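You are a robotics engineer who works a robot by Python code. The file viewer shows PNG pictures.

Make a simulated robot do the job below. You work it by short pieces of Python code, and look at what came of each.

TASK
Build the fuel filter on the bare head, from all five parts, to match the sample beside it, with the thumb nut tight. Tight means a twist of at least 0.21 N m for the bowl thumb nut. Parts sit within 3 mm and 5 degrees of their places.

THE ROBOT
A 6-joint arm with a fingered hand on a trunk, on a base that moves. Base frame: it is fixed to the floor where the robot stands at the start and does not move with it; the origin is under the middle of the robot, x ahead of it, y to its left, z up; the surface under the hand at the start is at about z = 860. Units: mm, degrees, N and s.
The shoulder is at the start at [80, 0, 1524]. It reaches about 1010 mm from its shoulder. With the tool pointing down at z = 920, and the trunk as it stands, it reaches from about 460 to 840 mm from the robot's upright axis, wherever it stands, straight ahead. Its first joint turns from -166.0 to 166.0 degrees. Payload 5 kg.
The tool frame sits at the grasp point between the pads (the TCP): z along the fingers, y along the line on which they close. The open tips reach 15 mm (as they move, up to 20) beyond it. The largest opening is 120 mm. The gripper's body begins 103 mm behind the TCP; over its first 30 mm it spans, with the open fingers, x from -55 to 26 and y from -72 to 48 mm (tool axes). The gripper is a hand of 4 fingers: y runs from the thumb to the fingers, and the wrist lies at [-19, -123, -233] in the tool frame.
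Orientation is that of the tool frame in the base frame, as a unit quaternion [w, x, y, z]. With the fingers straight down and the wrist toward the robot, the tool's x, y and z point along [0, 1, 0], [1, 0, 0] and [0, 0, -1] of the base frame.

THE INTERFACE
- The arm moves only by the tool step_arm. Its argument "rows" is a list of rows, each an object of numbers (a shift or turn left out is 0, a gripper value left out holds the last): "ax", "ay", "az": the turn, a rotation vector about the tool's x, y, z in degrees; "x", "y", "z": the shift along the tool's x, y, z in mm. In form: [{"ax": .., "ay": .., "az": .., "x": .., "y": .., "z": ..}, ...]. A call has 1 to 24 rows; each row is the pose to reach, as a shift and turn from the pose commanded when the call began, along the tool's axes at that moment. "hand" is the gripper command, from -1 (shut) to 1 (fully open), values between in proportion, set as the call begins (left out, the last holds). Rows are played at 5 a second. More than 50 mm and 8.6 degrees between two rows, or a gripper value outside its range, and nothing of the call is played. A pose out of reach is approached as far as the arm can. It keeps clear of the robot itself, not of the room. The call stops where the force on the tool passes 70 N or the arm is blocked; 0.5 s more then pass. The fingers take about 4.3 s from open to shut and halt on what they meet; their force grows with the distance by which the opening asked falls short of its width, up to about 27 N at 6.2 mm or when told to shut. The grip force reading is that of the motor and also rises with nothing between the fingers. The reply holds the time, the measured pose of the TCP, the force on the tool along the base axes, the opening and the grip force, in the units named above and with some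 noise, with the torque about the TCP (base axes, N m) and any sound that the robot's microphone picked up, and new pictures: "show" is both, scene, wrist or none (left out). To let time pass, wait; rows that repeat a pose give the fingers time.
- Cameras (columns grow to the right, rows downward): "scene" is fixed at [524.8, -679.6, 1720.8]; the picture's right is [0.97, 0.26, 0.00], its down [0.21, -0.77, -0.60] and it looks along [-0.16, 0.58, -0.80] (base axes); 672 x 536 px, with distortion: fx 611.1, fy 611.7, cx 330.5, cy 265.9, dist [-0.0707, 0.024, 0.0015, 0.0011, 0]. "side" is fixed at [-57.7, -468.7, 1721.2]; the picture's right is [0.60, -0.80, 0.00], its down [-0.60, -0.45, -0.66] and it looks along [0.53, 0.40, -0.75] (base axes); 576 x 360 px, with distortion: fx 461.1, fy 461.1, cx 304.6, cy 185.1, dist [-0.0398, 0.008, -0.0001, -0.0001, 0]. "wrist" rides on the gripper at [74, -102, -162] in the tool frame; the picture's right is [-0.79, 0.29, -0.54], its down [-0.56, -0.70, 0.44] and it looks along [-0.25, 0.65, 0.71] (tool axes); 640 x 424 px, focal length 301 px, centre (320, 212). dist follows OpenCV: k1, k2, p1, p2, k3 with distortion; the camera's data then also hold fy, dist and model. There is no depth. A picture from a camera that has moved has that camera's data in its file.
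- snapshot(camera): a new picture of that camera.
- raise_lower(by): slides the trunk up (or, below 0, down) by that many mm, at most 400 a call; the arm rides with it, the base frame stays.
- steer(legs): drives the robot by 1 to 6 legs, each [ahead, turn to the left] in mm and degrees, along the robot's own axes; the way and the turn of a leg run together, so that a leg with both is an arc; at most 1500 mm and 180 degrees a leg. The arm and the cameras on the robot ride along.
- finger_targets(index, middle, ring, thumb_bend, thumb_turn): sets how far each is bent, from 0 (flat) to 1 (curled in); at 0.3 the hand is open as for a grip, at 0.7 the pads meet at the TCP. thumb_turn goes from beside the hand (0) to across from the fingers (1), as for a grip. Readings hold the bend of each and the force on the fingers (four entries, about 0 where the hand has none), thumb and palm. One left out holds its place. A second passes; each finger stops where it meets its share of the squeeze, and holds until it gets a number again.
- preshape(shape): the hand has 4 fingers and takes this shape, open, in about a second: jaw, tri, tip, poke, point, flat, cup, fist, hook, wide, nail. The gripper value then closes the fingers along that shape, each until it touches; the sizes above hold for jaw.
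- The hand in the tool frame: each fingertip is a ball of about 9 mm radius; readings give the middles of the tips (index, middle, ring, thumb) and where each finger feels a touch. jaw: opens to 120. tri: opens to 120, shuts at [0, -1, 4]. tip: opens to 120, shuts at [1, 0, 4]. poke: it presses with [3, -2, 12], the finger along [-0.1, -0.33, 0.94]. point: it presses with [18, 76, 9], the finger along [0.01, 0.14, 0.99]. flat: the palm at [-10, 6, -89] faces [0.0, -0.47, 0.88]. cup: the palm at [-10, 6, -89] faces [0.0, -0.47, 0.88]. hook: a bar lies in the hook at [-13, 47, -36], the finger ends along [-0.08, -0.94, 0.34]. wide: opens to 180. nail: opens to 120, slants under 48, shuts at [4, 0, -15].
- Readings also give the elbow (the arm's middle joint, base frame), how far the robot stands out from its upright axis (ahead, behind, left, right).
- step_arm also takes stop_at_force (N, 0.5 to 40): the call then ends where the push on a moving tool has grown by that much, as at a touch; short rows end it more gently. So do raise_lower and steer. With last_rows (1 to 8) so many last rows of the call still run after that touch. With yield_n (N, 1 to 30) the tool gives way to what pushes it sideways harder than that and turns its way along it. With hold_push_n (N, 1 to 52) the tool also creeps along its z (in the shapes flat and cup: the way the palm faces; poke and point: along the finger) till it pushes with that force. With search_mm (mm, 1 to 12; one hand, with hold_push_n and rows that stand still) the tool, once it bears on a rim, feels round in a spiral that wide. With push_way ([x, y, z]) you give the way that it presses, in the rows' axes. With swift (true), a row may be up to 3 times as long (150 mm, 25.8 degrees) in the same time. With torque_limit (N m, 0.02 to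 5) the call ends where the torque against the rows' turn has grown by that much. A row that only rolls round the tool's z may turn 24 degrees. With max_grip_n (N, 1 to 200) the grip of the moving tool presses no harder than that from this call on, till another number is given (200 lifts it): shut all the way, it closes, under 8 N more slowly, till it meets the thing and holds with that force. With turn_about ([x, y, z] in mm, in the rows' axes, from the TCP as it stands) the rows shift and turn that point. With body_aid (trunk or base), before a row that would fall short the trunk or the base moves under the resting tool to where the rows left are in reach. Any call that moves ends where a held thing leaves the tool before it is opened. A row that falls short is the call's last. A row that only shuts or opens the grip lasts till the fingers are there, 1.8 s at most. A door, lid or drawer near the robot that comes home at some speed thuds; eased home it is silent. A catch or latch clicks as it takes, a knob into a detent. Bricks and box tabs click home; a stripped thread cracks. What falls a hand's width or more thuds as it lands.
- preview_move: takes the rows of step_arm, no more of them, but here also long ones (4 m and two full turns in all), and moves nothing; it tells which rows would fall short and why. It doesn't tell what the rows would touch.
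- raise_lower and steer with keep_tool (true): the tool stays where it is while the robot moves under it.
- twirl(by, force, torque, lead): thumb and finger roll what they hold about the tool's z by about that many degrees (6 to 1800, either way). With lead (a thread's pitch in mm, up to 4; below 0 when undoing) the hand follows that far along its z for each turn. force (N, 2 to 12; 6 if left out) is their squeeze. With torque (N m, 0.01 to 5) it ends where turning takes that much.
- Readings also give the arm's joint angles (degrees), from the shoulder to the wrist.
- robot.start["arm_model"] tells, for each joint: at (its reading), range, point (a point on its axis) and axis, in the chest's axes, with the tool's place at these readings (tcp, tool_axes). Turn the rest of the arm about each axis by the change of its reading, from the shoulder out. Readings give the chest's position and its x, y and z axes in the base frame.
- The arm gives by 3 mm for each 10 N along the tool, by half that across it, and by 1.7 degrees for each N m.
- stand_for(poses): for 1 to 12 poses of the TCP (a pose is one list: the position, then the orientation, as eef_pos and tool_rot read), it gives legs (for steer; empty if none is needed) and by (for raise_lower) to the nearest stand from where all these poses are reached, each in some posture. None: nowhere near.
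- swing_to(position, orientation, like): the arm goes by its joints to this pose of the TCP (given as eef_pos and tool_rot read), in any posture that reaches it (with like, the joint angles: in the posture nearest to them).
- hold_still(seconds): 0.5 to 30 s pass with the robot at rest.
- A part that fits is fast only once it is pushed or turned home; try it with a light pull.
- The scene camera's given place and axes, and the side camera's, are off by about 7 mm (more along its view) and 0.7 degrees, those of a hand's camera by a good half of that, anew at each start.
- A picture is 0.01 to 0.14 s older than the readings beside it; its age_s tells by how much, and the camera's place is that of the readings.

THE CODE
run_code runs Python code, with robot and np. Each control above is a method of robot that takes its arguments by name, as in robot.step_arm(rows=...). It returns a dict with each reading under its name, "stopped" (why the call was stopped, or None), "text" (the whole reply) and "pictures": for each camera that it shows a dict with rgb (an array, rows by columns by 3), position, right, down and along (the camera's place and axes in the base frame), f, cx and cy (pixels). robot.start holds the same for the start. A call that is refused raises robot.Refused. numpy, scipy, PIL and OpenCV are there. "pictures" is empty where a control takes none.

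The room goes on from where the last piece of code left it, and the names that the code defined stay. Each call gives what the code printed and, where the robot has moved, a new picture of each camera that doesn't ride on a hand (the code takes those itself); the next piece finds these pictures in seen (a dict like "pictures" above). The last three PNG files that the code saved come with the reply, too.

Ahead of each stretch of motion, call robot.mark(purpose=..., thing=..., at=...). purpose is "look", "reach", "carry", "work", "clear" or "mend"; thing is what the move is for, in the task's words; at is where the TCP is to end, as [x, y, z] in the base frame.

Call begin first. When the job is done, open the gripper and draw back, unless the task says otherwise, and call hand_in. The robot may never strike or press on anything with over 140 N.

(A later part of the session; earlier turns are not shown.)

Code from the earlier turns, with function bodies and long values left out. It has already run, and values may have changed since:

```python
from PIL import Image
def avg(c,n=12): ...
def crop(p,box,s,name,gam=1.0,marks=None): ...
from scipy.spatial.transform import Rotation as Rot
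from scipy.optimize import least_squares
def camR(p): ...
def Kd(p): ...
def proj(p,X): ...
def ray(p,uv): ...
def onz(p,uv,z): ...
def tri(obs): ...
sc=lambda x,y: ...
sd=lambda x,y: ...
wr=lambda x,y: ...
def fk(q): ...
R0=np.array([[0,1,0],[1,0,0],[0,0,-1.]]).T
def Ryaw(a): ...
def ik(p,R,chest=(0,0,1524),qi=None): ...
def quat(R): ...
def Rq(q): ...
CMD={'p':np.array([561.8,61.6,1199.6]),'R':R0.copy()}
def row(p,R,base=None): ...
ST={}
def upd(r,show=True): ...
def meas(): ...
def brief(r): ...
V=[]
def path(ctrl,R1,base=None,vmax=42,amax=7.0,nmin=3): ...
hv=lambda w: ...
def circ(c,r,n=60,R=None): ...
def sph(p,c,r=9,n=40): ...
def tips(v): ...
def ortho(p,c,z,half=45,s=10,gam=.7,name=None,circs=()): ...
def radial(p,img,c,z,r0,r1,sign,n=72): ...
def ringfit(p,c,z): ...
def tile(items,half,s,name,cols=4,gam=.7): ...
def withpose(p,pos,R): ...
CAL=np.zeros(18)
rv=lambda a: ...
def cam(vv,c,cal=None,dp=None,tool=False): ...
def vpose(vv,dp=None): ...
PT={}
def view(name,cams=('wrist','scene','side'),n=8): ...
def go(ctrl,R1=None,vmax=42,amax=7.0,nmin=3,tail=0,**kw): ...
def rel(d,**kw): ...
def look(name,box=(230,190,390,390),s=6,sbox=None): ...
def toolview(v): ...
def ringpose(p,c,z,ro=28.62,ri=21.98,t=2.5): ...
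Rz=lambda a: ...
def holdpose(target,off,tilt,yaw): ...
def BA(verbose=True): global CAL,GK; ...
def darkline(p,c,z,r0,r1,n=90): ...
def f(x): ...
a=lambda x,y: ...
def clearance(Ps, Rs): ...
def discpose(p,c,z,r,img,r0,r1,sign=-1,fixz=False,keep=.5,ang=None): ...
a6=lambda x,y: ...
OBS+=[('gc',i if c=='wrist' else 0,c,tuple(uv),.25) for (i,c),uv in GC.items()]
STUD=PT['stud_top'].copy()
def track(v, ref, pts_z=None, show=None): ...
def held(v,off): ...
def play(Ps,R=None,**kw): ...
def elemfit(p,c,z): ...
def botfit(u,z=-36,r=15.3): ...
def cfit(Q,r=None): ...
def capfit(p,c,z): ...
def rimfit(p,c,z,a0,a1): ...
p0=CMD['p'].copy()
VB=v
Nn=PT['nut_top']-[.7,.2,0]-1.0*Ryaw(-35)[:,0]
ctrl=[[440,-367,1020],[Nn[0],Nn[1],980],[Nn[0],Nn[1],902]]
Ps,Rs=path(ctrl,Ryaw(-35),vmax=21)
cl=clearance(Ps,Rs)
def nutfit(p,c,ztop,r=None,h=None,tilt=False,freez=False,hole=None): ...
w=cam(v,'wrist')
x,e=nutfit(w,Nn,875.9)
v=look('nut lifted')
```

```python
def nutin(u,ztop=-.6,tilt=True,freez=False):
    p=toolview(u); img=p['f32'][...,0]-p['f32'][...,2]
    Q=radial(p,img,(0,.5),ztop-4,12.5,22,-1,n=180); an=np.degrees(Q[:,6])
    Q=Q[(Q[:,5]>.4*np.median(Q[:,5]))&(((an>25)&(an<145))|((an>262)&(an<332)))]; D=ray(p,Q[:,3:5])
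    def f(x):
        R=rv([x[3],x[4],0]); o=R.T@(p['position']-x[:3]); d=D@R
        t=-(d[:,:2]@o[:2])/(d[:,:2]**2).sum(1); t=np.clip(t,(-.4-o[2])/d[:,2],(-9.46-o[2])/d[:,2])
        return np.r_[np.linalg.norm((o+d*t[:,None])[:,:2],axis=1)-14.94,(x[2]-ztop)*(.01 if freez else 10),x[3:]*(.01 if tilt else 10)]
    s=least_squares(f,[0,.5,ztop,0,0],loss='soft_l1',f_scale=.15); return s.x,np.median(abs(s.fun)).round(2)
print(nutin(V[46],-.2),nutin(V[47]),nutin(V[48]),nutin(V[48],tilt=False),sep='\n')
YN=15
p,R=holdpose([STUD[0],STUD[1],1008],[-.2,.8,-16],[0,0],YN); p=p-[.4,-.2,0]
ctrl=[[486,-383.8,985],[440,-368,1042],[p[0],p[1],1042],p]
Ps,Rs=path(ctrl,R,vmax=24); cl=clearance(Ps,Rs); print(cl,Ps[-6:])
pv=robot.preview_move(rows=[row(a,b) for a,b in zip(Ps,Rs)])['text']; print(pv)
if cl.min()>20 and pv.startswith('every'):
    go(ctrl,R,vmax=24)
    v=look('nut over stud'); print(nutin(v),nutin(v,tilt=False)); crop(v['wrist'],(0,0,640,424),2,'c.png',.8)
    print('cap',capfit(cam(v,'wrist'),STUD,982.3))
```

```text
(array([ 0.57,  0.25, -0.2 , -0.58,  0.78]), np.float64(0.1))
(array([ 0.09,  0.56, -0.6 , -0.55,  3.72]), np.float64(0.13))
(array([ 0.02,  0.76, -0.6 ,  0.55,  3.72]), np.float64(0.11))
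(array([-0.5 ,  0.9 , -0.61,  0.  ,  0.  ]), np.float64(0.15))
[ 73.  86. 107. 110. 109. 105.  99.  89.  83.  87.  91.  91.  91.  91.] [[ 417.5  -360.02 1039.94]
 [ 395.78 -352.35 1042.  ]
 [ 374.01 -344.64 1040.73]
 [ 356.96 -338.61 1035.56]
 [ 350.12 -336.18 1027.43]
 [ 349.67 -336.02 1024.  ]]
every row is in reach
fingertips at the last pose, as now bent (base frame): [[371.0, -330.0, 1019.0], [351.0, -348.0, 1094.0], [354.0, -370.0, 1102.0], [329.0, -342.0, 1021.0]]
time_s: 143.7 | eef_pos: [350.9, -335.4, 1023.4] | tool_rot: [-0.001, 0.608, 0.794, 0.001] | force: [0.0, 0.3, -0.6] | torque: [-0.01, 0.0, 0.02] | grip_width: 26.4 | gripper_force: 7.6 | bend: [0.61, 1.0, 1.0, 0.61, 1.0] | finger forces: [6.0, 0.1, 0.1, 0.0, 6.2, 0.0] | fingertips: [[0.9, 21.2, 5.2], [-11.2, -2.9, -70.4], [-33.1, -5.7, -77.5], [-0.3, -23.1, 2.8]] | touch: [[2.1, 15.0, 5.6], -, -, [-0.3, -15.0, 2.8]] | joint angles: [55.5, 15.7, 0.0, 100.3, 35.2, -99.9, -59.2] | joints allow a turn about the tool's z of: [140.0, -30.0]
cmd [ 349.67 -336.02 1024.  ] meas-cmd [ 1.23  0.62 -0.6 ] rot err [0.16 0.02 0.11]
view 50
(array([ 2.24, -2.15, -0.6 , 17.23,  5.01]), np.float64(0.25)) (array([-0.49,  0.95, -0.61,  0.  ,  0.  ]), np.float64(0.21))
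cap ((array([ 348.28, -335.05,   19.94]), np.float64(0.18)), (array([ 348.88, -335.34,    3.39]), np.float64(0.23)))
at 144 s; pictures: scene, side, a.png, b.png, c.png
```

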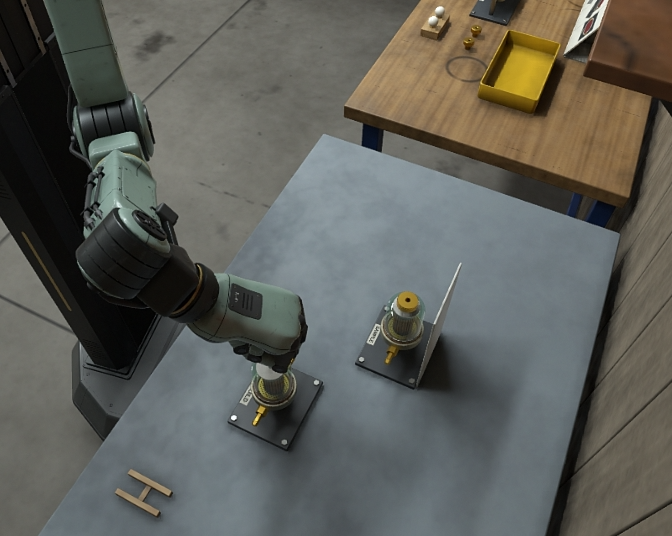

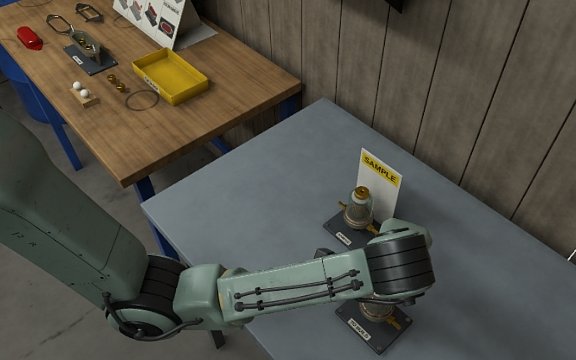

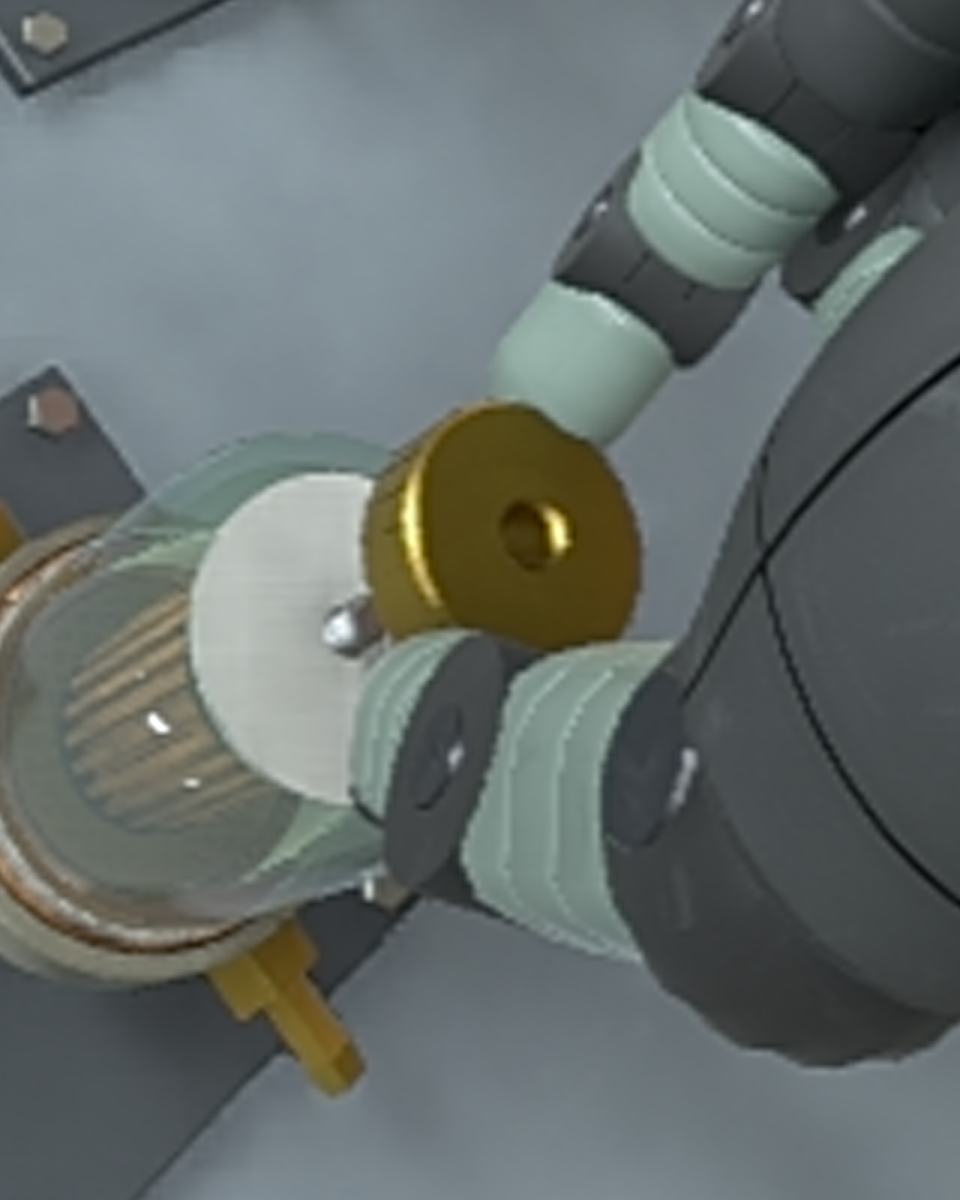

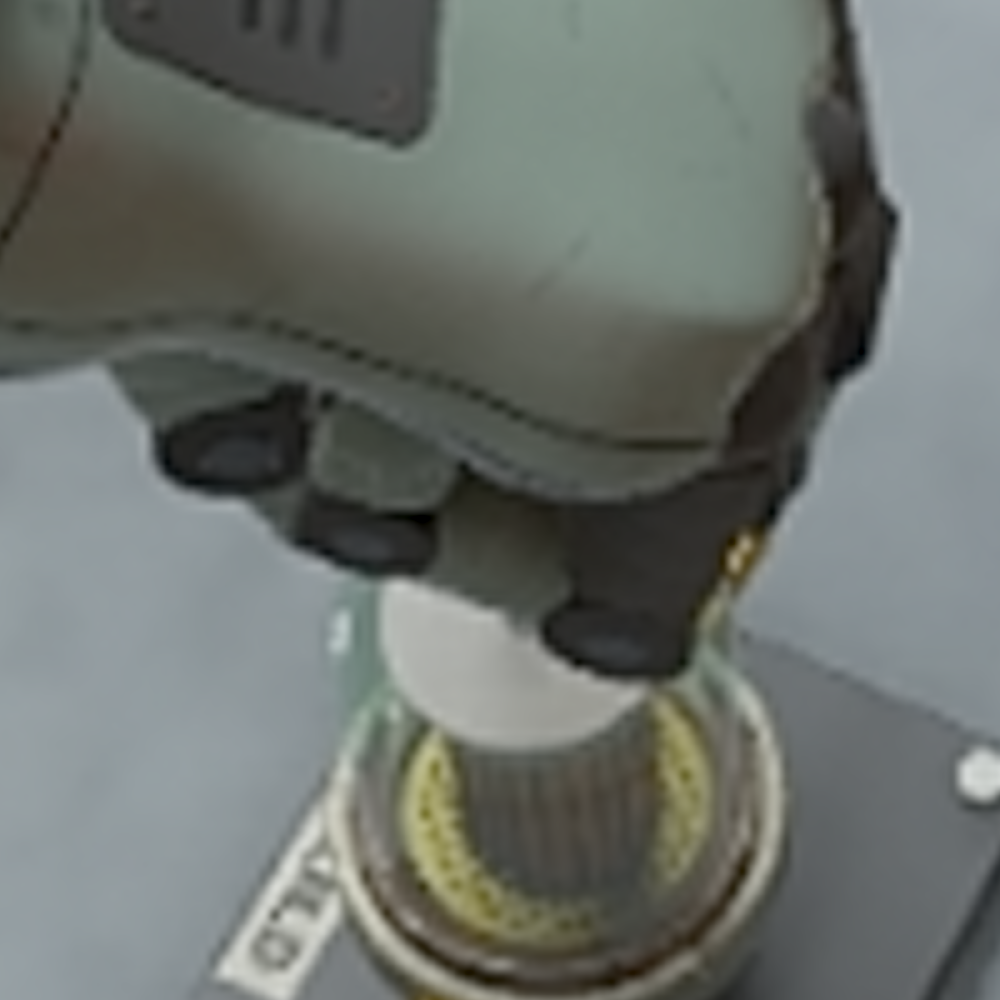

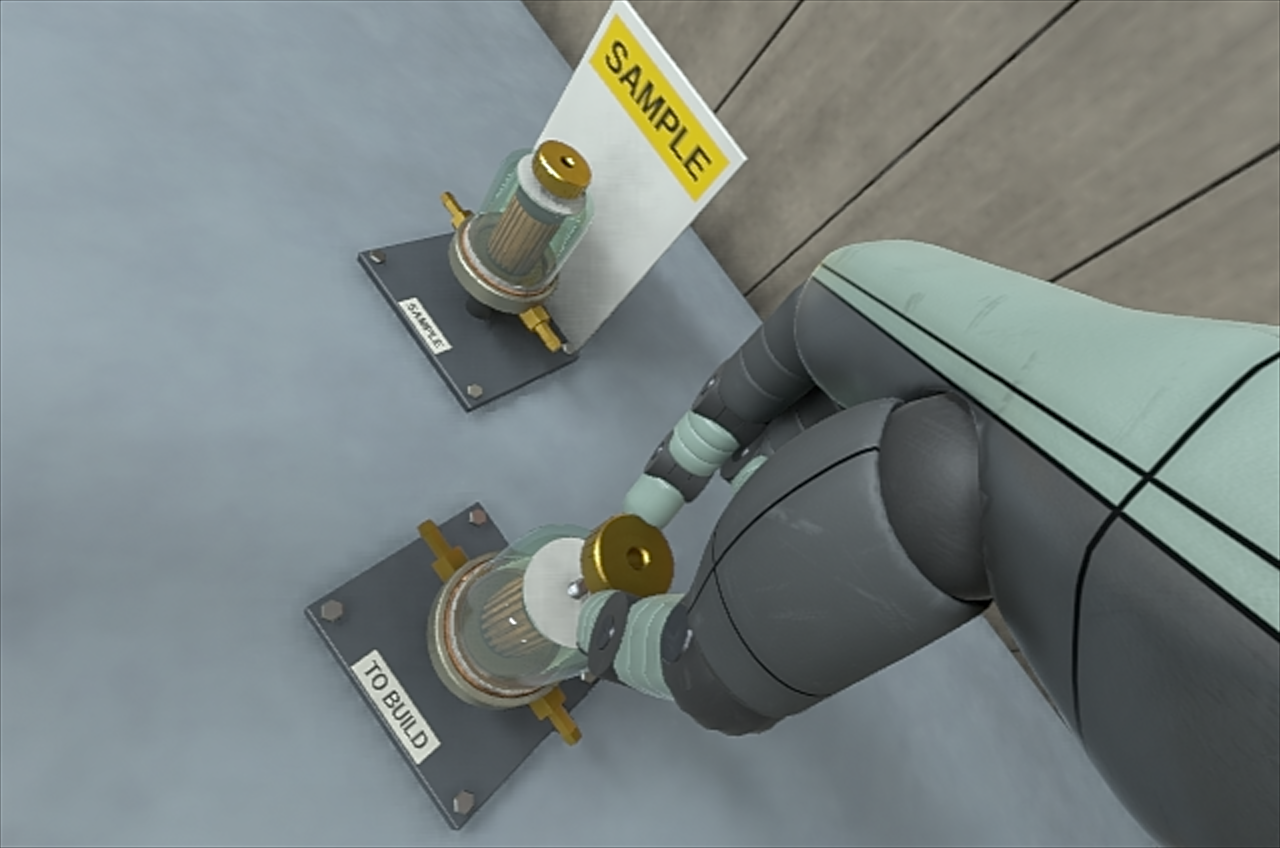

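```python
N50={'b1':wr(331.5,609.5),'b2':a6(55,409),'b4':wr(463.5,802.5),'sb1':wr(377,257),'sb4':a6(47,33),'s_nut':wr(567.5,160.5)}
w=cam(v,'wrist'); tile([(w,uv,[uv]) for uv in list(N50.values())+[a6(534,535)]]+[(V[46]['wrist'],a6(544,527),[a6(544,527)])],12,14,'a.png')
Q=radial(w,w['f32'][...,0],STUD,982.3,16,24,-1,n=120); an=np.degrees(Q[:,6]); Q=Q[(an>45)&(an<235)]; cc=cfit(Q,20.08); print(cc,cfit(Q))
OBS+=[(k,50,'wrist',uv,.3) for k,uv in N50.items()]+[('cap',50,'wrist',tuple(proj(w,[cc[0][0],cc[0][1],982.3])[0]),.25)]
wb=cam(VB,'wrist'); OBS+=[('cap',45,'wrist',tuple(proj(wb,[349.63,-335.47,982.3])[0]),.2),('stud_top',45,'wrist',(230+479/7-.5,220+481/7-.5),.4)]+[(k,45,'wrist',tuple(proj(wb,PT[k])[0]),.3) for k in['b1','b2','nut_top','sb4','sb3']]
CAL_old=CAL.copy(); BA()
print(onz(toolview(v),a6(534,535),-.6),onz(toolview(V[46]),a6(544,527),-.2),nutin(V[46],-.2,tilt=False),nutin(v,tilt=False))
```

```text
(array([ 348.31, -335.23,   19.8 ]), np.float64(0.15)) (array([ 348.13, -334.96,   19.82]), np.float64(0.14))
res stud_base 27 wrist [-0.84  0.24]
res sb1 50 wrist [ 0.25 -1.07]
dp 0 [-0.54  0.05 -0.29  0.02  0.01 -0.07]
dp 1 [ 0.17  0.    0.15 -0.02 -0.03  0.01]
dp 2 [ 0.11  0.02 -0.23  0.01 -0.01  0.01]
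dp 3 [ 0.01 -0.04 -0.06 -0.   -0.    0.  ]
dp 4 [ 0.34 -0.08  0.47 -0.01 -0.01 -0.  ]
dp 7 [ 0. -0.  0.  0.  0.  0.]
dp 8 [-0.13 -0.16  0.32  0.04  0.03  0.07]
dp 9 [ 0.02  0.21 -0.44 -0.01 -0.01  0.  ]
dp 11 [-0.36  0.16 -0.41 -0.01  0.01  0.  ]
dp 12 [-0.47 -0.25 -0.34 -0.06  0.05  0.02]
dp 27 [ 0.11  0.69  0.86  0.02 -0.03 -0.02]
dp 45 [ 0.06 -0.24 -0.25 -0.01  0.01 -0.  ]
dp 50 [ 0.73 -0.07  0.26  0.05 -0.02 -0.01]
cal [-1.78  6.97  6.29  0.23 -0.34  0.02 -5.2  -1.61  4.55 -0.34 -0.74  0.17  1.19 -3.69  0.56 -0.13 -0.04  0.21] 
gasket [536.51 -19.12 862.72  28.65  22.04   2.47]
b1 [ 317.48 -276.64  872.13]
b2 [ 400.55 -291.73  872.13]
b3 [ 382.18 -393.69  872.1 ]
b4 [ 298.84 -378.99  872.15]
bowl_top [ 354.43 -173.76  918.73]
cap [ 349.38 -335.52  982.36]
corner [861.9  154.07 858.99]
elem_top [ 469.62 -298.    908.2 ]
gc [ 349.88 -335.94  923.77]
nut_top [ 487.26 -383.96  875.89]
s_nut [ 507.76 -191.78  998.43]
sb1 [ 475.66 -132.91  872.11]
sb3 [ 539.99 -250.35  872.16]
sb4 [ 457.34 -235.4   872.14]
screen [673.59  23.46 861.43]
screen_top [673.6   23.46 871.4 ]
sign1 [ 568.39 -147.63 1050.93]
sign2 [ 548.72 -253.53 1050.57]
stud_base [ 349.46 -335.39  920.82]
stud_top [ 349.45 -335.37  988.64]
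[[-0.09  0.21 -0.6 ]] [[ 1.15 -0.41 -0.2 ]] (array([ 0.51,  0.08, -0.2 ,  0.  ,  0.  ]), np.float64(0.11)) (array([-0.48,  0.82, -0.61,  0.  ,  0.  ]), np.float64(0.22))
at 144 s; pictures: a.png
```

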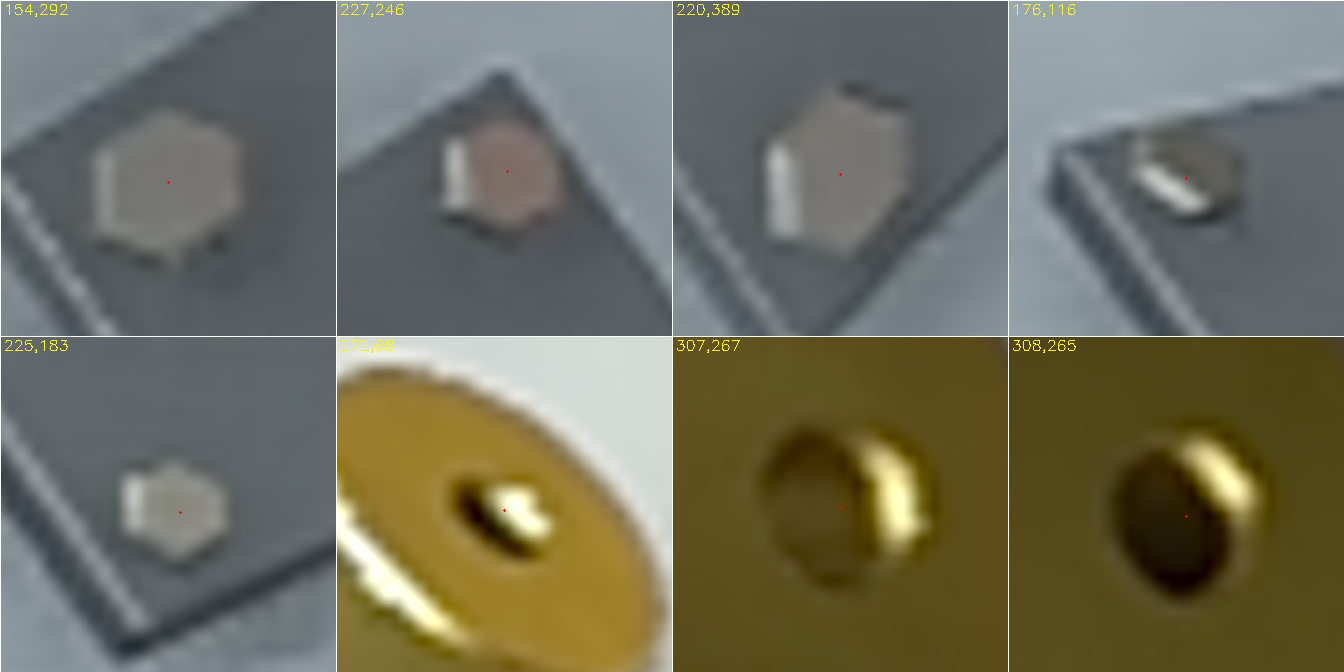

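```python
STUD=PT['stud_top'].copy(); OFFN=[-.4,.5,-16]
d=held(v,OFFN)-STUD; print(d)
p=CMD['p']-[d[0],d[1],d[2]]
r=play([p+[0,0,z] for z in(16,12,8,5,3,1.8,.8,0,-.8,-1.6,-2.4,-3.2,-4,-4.8,-5.6,-6.4)],stop_at_force=2)
v=look('nut on tip'); track(v,V[49],['b1','b2','b4','sb4','s_nut']); print('nut bottom-stud tip',held(v,OFFN)-STUD); print(nutin(v),nutin(v,tilt=False))
Image.fromarray(np.hstack([crop(u['wrist'],(275,240,355,320),8,None,.7) for u in V[-2:]])).save('c.png')
```

```text
[ 0.43 -0.32 19.62]
time_s: 146.6 | eef_pos: [350.5, -336.2, 1002.8] | tool_rot: [-0.001, 0.609, 0.793, 0.0] | force: [-1.2, 1.1, -1.7] | torque: [-0.01, -0.01, 0.02] | grip_width: 26.4 | gripper_force: 7.2 | bend: [0.61, 1.0, 1.0, 0.61, 1.0] | finger forces: [5.4, 0.0, 0.1, 0.0, 5.9, 0.0] | fingertips: [[0.9, 21.2, 5.2], [-11.2, -2.9, -70.4], [-32.4, -4.9, -78.2], [-0.3, -23.1, 2.8]] | touch: [[2.5, 14.5, 5.5], -, -, [-1.4, -14.6, 2.4]] | joint angles: [55.5, 14.7, 0.0, 97.8, 34.8, -97.2, -61.1] | joints allow a turn about the tool's z of: [140.0, -40.0] | stopped in row 12: the force on the tool changed by as much as was asked; the commanded pose now lies on the row's line, as far along as the tool got
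STOP
cmd [ 349.24 -335.7  1002.8 ] meas-cmd [ 1.26 -0.5   0.  ]
view 51
track ['b1', 'b2', 'b4', 'sb4', 's_nut'] [ 0.84 -0.02 -0.71  0.08 -0.01 -0.02] res [ 0.1  0.  -0.   0.  -0.1 -0.  -0.1 -0.1  0.1  0.1]
nut bottom-stud tip [ 0.12  0.06 -2.56]
(array([ 2.38, -2.31, -0.6 , 16.66,  8.54]), np.float64(0.2)) (array([-0.81,  0.73, -0.61,  0.  ,  0.  ]), np.float64(0.27))
at 147 s; pictures: scene, side, a.png, b.png, c.png
```

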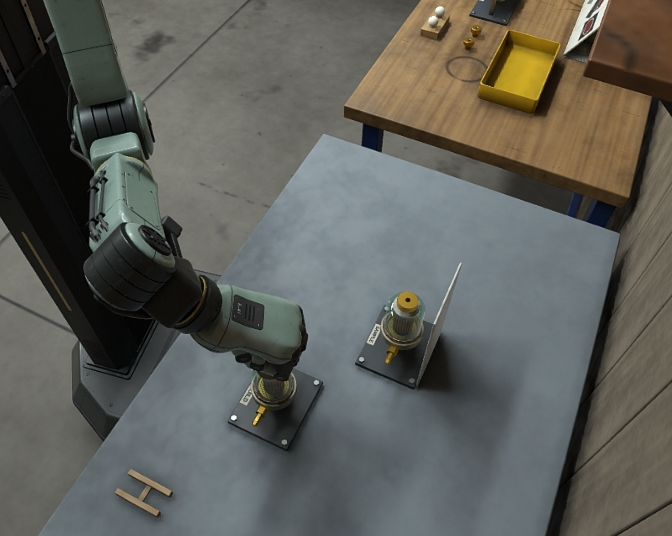

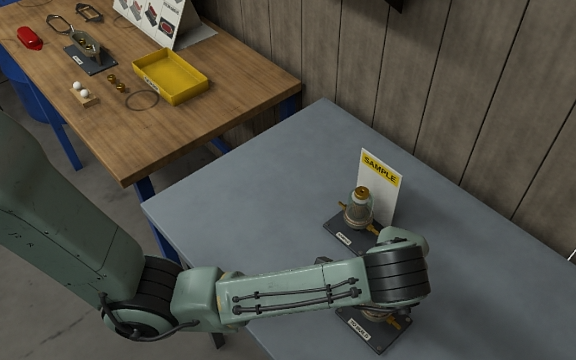

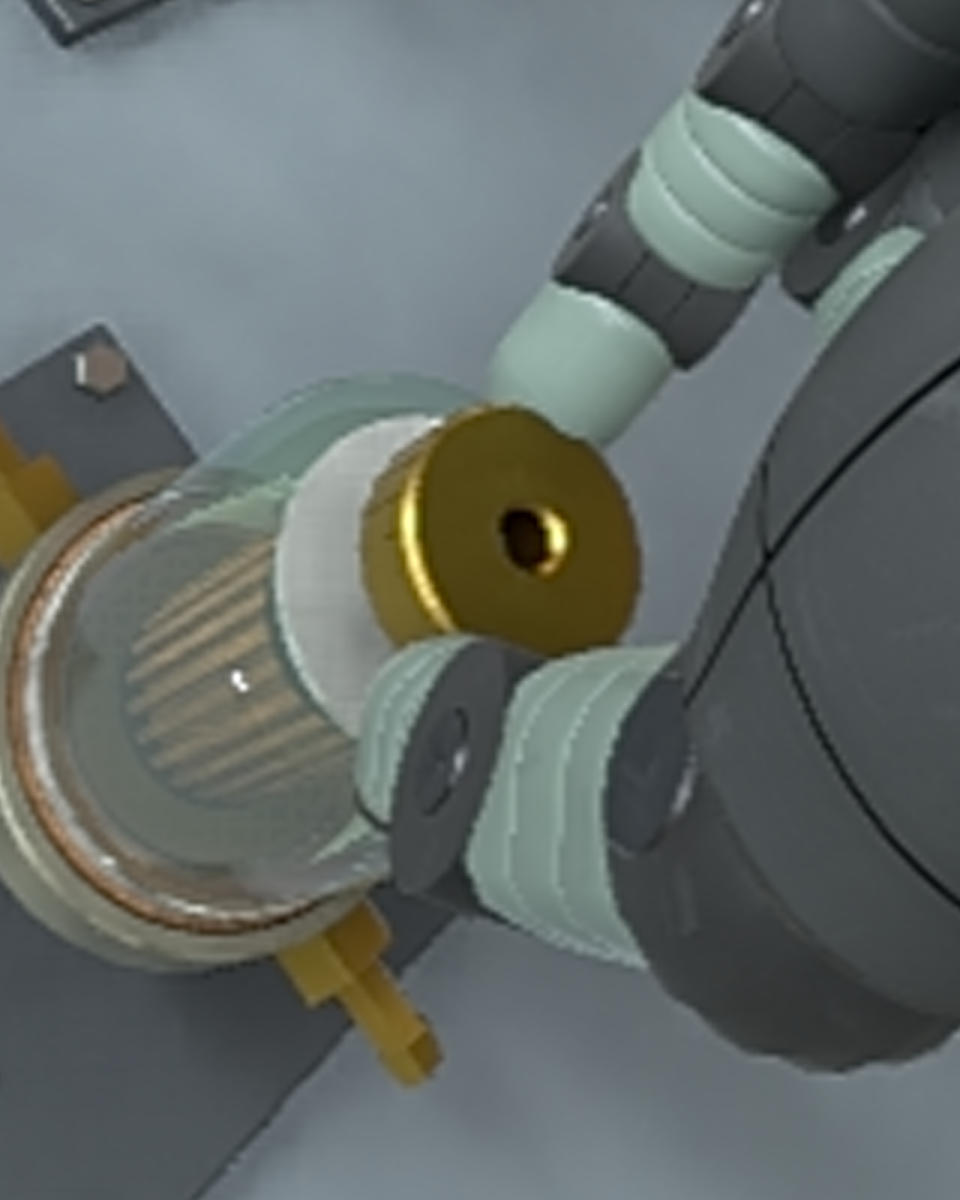

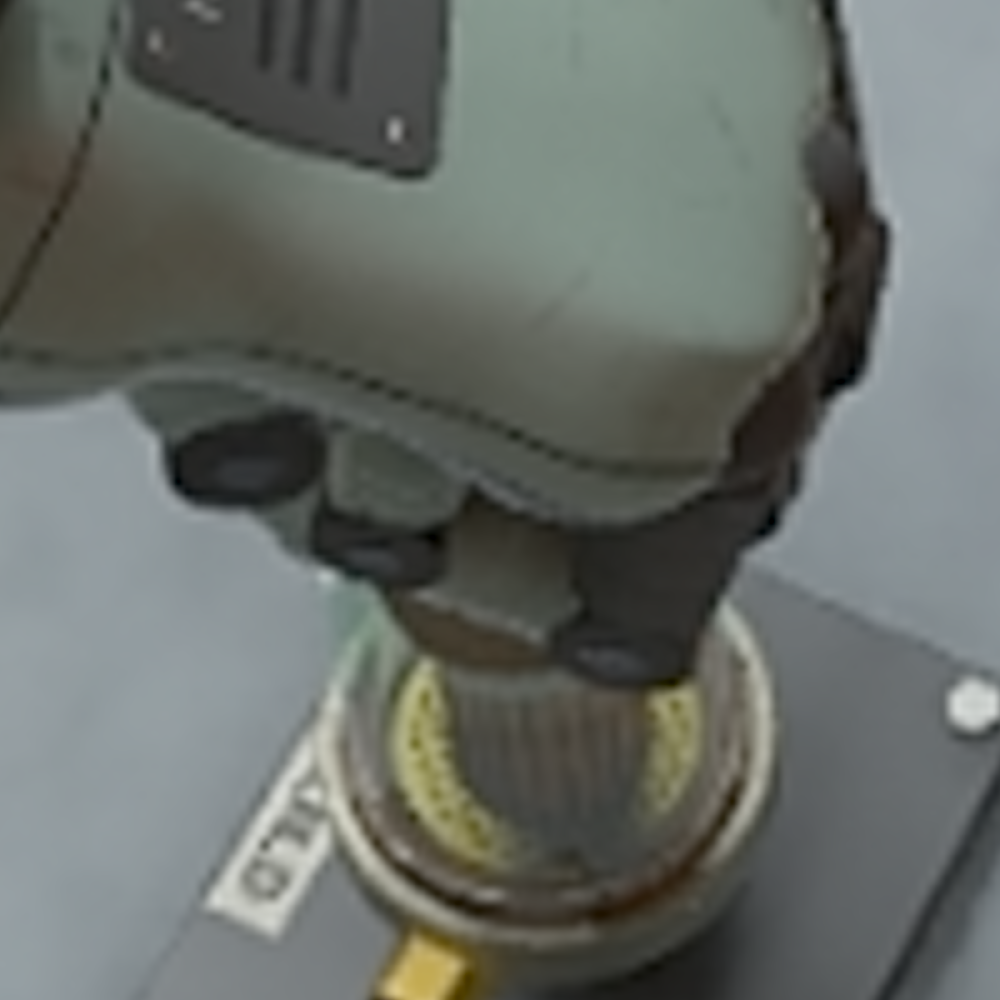

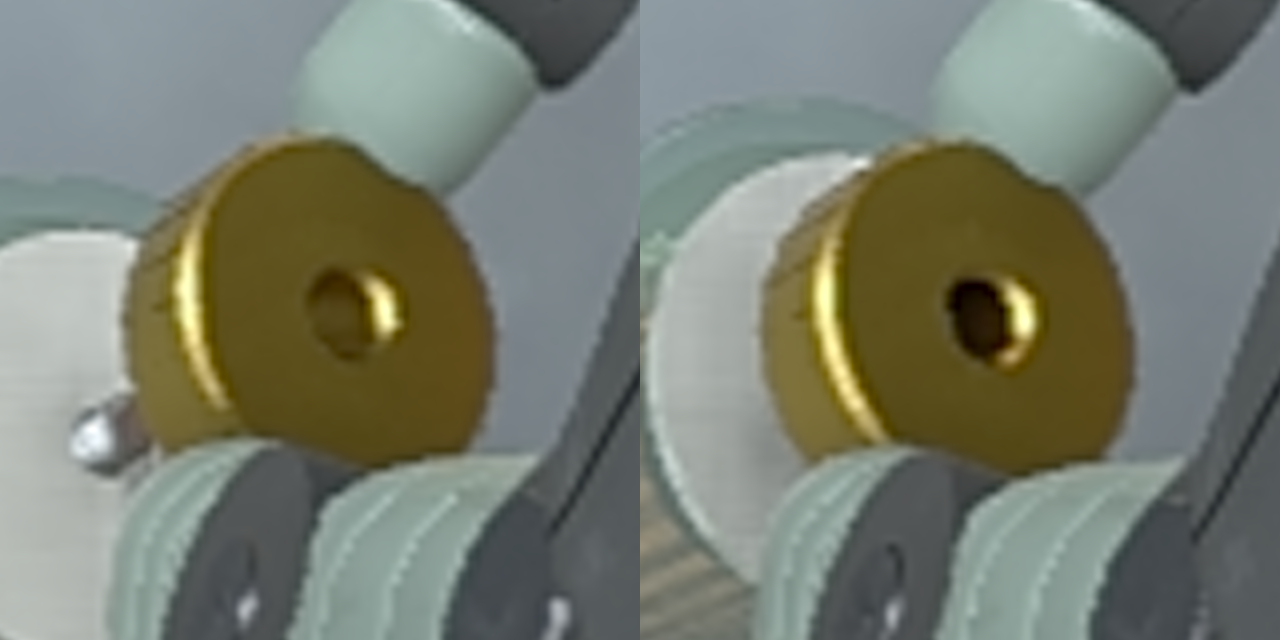

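```python
robot.mark(purpose='work',thing='thumb nut',at=[349,-335,998])
def turn(deg,dz,shift=(0,0),step=8,off=(-.5,.5,0),**kw):
    n=int(np.ceil(abs(deg)/step)); c=CMD['p']+CMD['R']@R0.T@np.array(off,float); Ps=[];Rs=[]
    for i in range(1,n+1):
        A=Rz(-deg*i/n); Rs.append(A@CMD['R']); Ps.append(c+A@(CMD['p']-c)+[shift[0]*min(1,i/2),shift[1]*min(1,i/2),-dz*i/n])
    r=brief(robot.step_arm(rows=[row(p,R) for p,R in zip(Ps,Rs)],**kw)); m=meas()
    if r['stopped']:
        a=-Rot.from_matrix(m['R']@CMD['R'].T).as_rotvec(degrees=True)[2]; A=Rz(-a); print('STOP after',a)
        CMD.update(p=c+A@(CMD['p']-c)+[shift[0],shift[1],-dz*a/deg],R=A@CMD['R'])
    else: CMD.update(p=Ps[-1],R=Rs[-1])
    print('cmd',CMD['p'],'meas-cmd',m['p']-CMD['p']); return r
r=turn(80,1.0,shift=(-.4,.2),torque_limit=.15)
v=look('nut quarter'); track(v,VB,['b1','b2','sb4','sb3']); print('nut bottom-stud tip',held(v,OFFN)-STUD); print(nutin(v,tilt=False))
crop(v['wrist'],(275,240,355,320),12,'b.png',.7)
```

```text
time_s: 149.2 | eef_pos: [349.5, -335.6, 1000.5] | tool_rot: [0.003, 0.976, 0.218, -0.001] | force: [0.7, 1.7, -0.2] | torque: [-0.01, -0.01, 0.04] | grip_width: 26.6 | gripper_force: 7.1 | bend: [0.62, 1.0, 1.0, 0.61, 1.0] | finger forces: [5.6, 0.0, 0.0, 0.1, 6.7, 0.1] | fingertips: [[0.9, 21.2, 5.2], [-11.2, -2.9, -70.4], [-32.4, -4.9, -78.2], [-0.3, -23.1, 2.8]] | touch: [[0.8, 14.0, 4.6], -, -, [0.1, -14.4, 3.4]] | joint angles: [37.0, 3.5, 0.0, 112.4, -16.6, -82.4, 25.0] | joints allow a turn about the tool's z of: [60.0, -120.0]
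cmd [ 347.99 -335.81 1001.8 ] meas-cmd [ 1.51  0.21 -1.3 ]
view 52
track ['b1', 'b2', 'sb4', 'sb3'] [ 0.6  -0.78 -0.47 -0.02 -0.01  0.13] res [-0.  -0.2  0.1  0.1  0.2  0.  -0.2 -0. ]
nut bottom-stud tip [-0.58 -0.65 -3.31]
(array([-0.72,  1.18, -0.61,  0.  ,  0.  ]), np.float64(0.18))
at 149 s; pictures: scene, side, a.png, c.png, b.png
```

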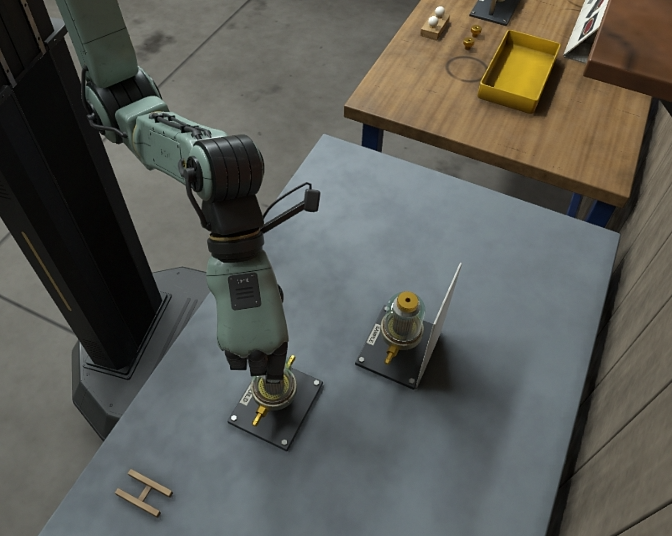

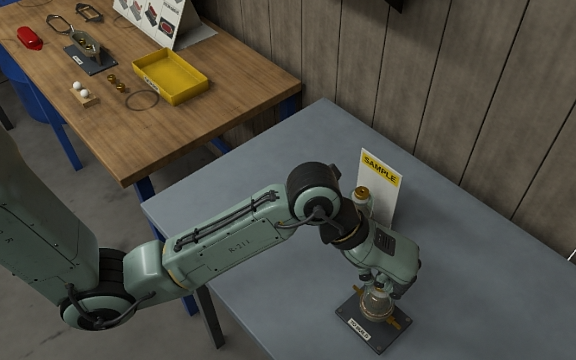

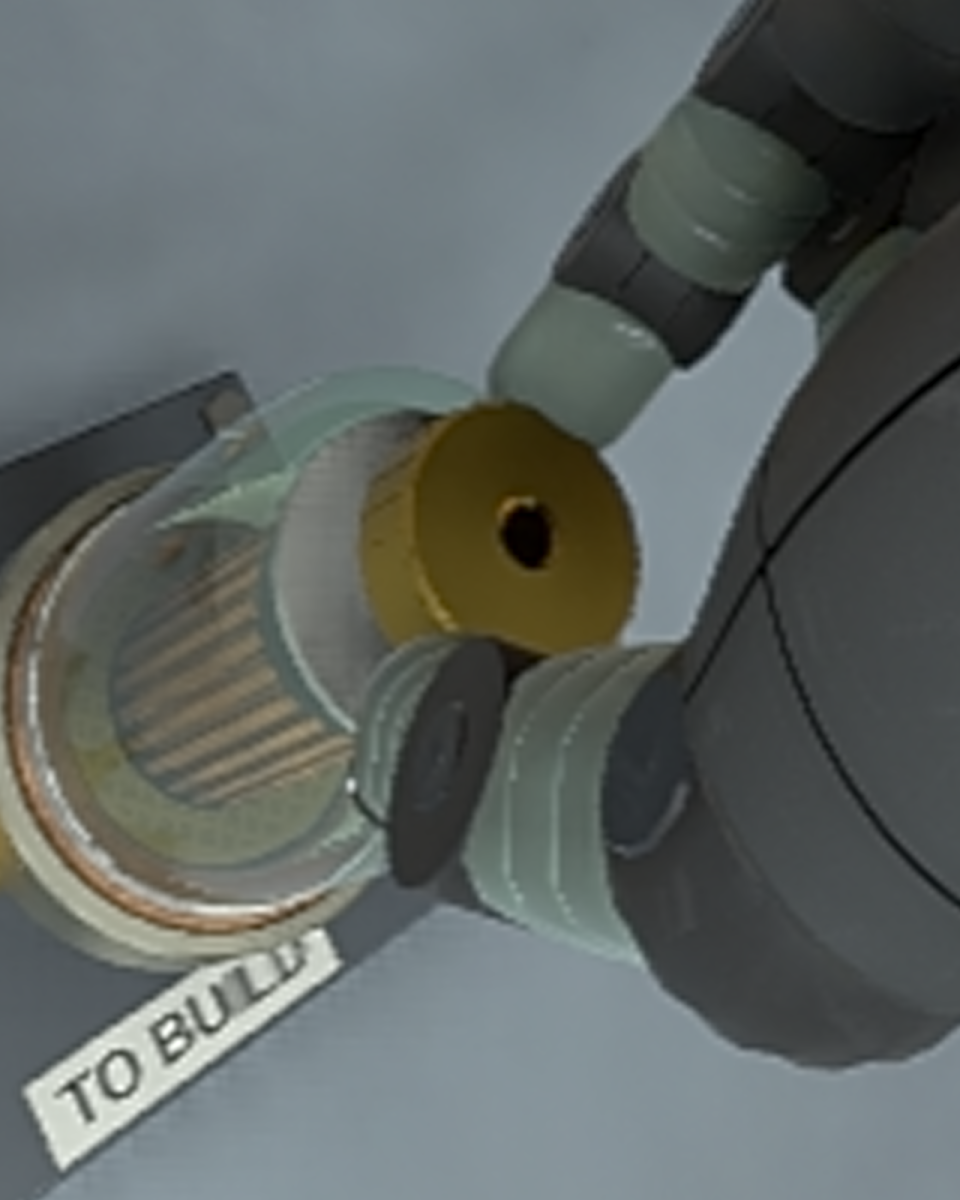

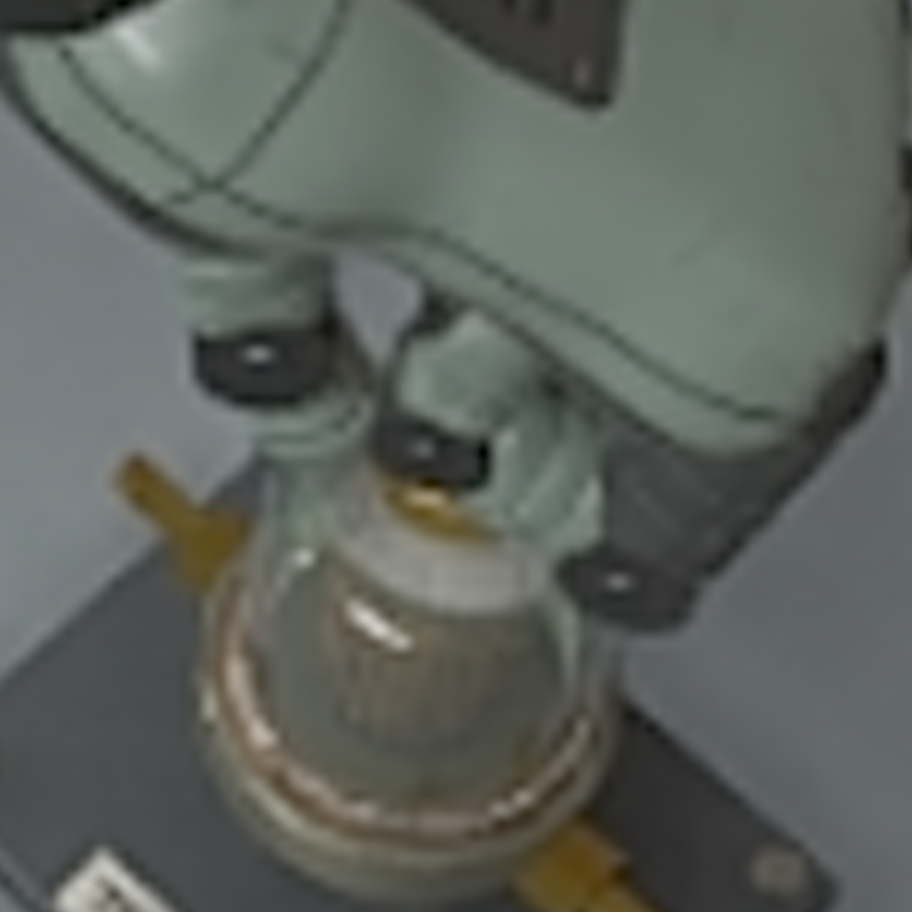

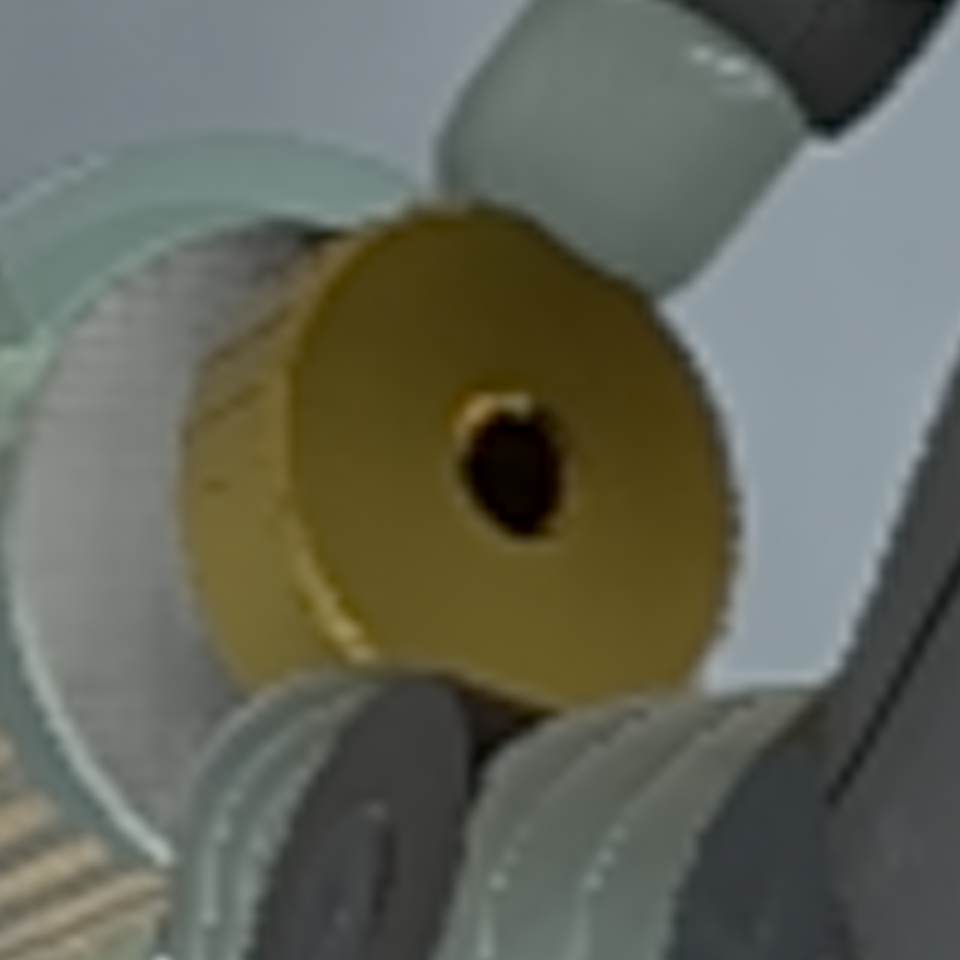

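```python
z0=ST['eef_pos'][2]
r=brief(robot.twirl(by=360,force=6,torque=0.1,lead=1.0))
print(Rot.from_matrix(meas()['R']@CMD['R'].T).as_rotvec(degrees=True), meas()['p']-CMD['p'])
CMD['p'][2]-=1.0
v=look('nut twirl 1'); track(v,VB,['b1','b2','sb4','sb3'])
print('nut',nutfit(cam(v,'wrist'),STUD,1000,r=14.94,h=9.46), 'before',nutfit(cam(V[-2],'wrist'),STUD,1000,r=14.94,h=9.46))
crop(v['wrist'],(275,240,355,320),12,'b.png',.7)
```

```text
time_s: 167.7 | eef_pos: [350.3, -336.2, 1000.1] | tool_rot: [0.002, 0.976, 0.218, 0.0] | force: [-0.1, -0.4, -0.7] | torque: [-0.01, -0.01, 0.05] | grip_width: 32.1 | gripper_force: 0.1 | bend: [0.59, 0.96, 0.97, 0.6, 1.0] | finger forces: [0.0, 0.0, 0.0, 0.0, 0.0, 0.0] | fingertips: [[7.3, 24.8, 5.5], [-11.5, -3.1, -60.9], [-32.6, -6.9, -70.0], [-5.7, -25.7, 3.3]] | joint angles: [37.1, 3.3, 0.0, 112.3, -16.5, -82.1, 25.0] | fingers rolled: 358.0 | strokes: 9
[-0.22 -0.05  0.18] [ 2.31 -0.39 -1.7 ]
view 53
track ['b1', 'b2', 'sb4', 'sb3'] [ 0.74 -0.78 -0.35 -0.02 -0.04  0.08] res [-0.  -0.2 -0.   0.2  0.3  0.1 -0.2 -0.1]
nut (array([ 349.71, -334.85, 1000.  ,   15.3 ,    8.  ,    0.  ,    0.  ]), np.float64(0.15)) before (array([ 349.27, -335.97, 1000.  ,   15.3 ,    8.  ,    0.  ,    0.  ]), np.float64(0.19))
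at 168 s; pictures: scene, side, a.png, c.png, b.png
```

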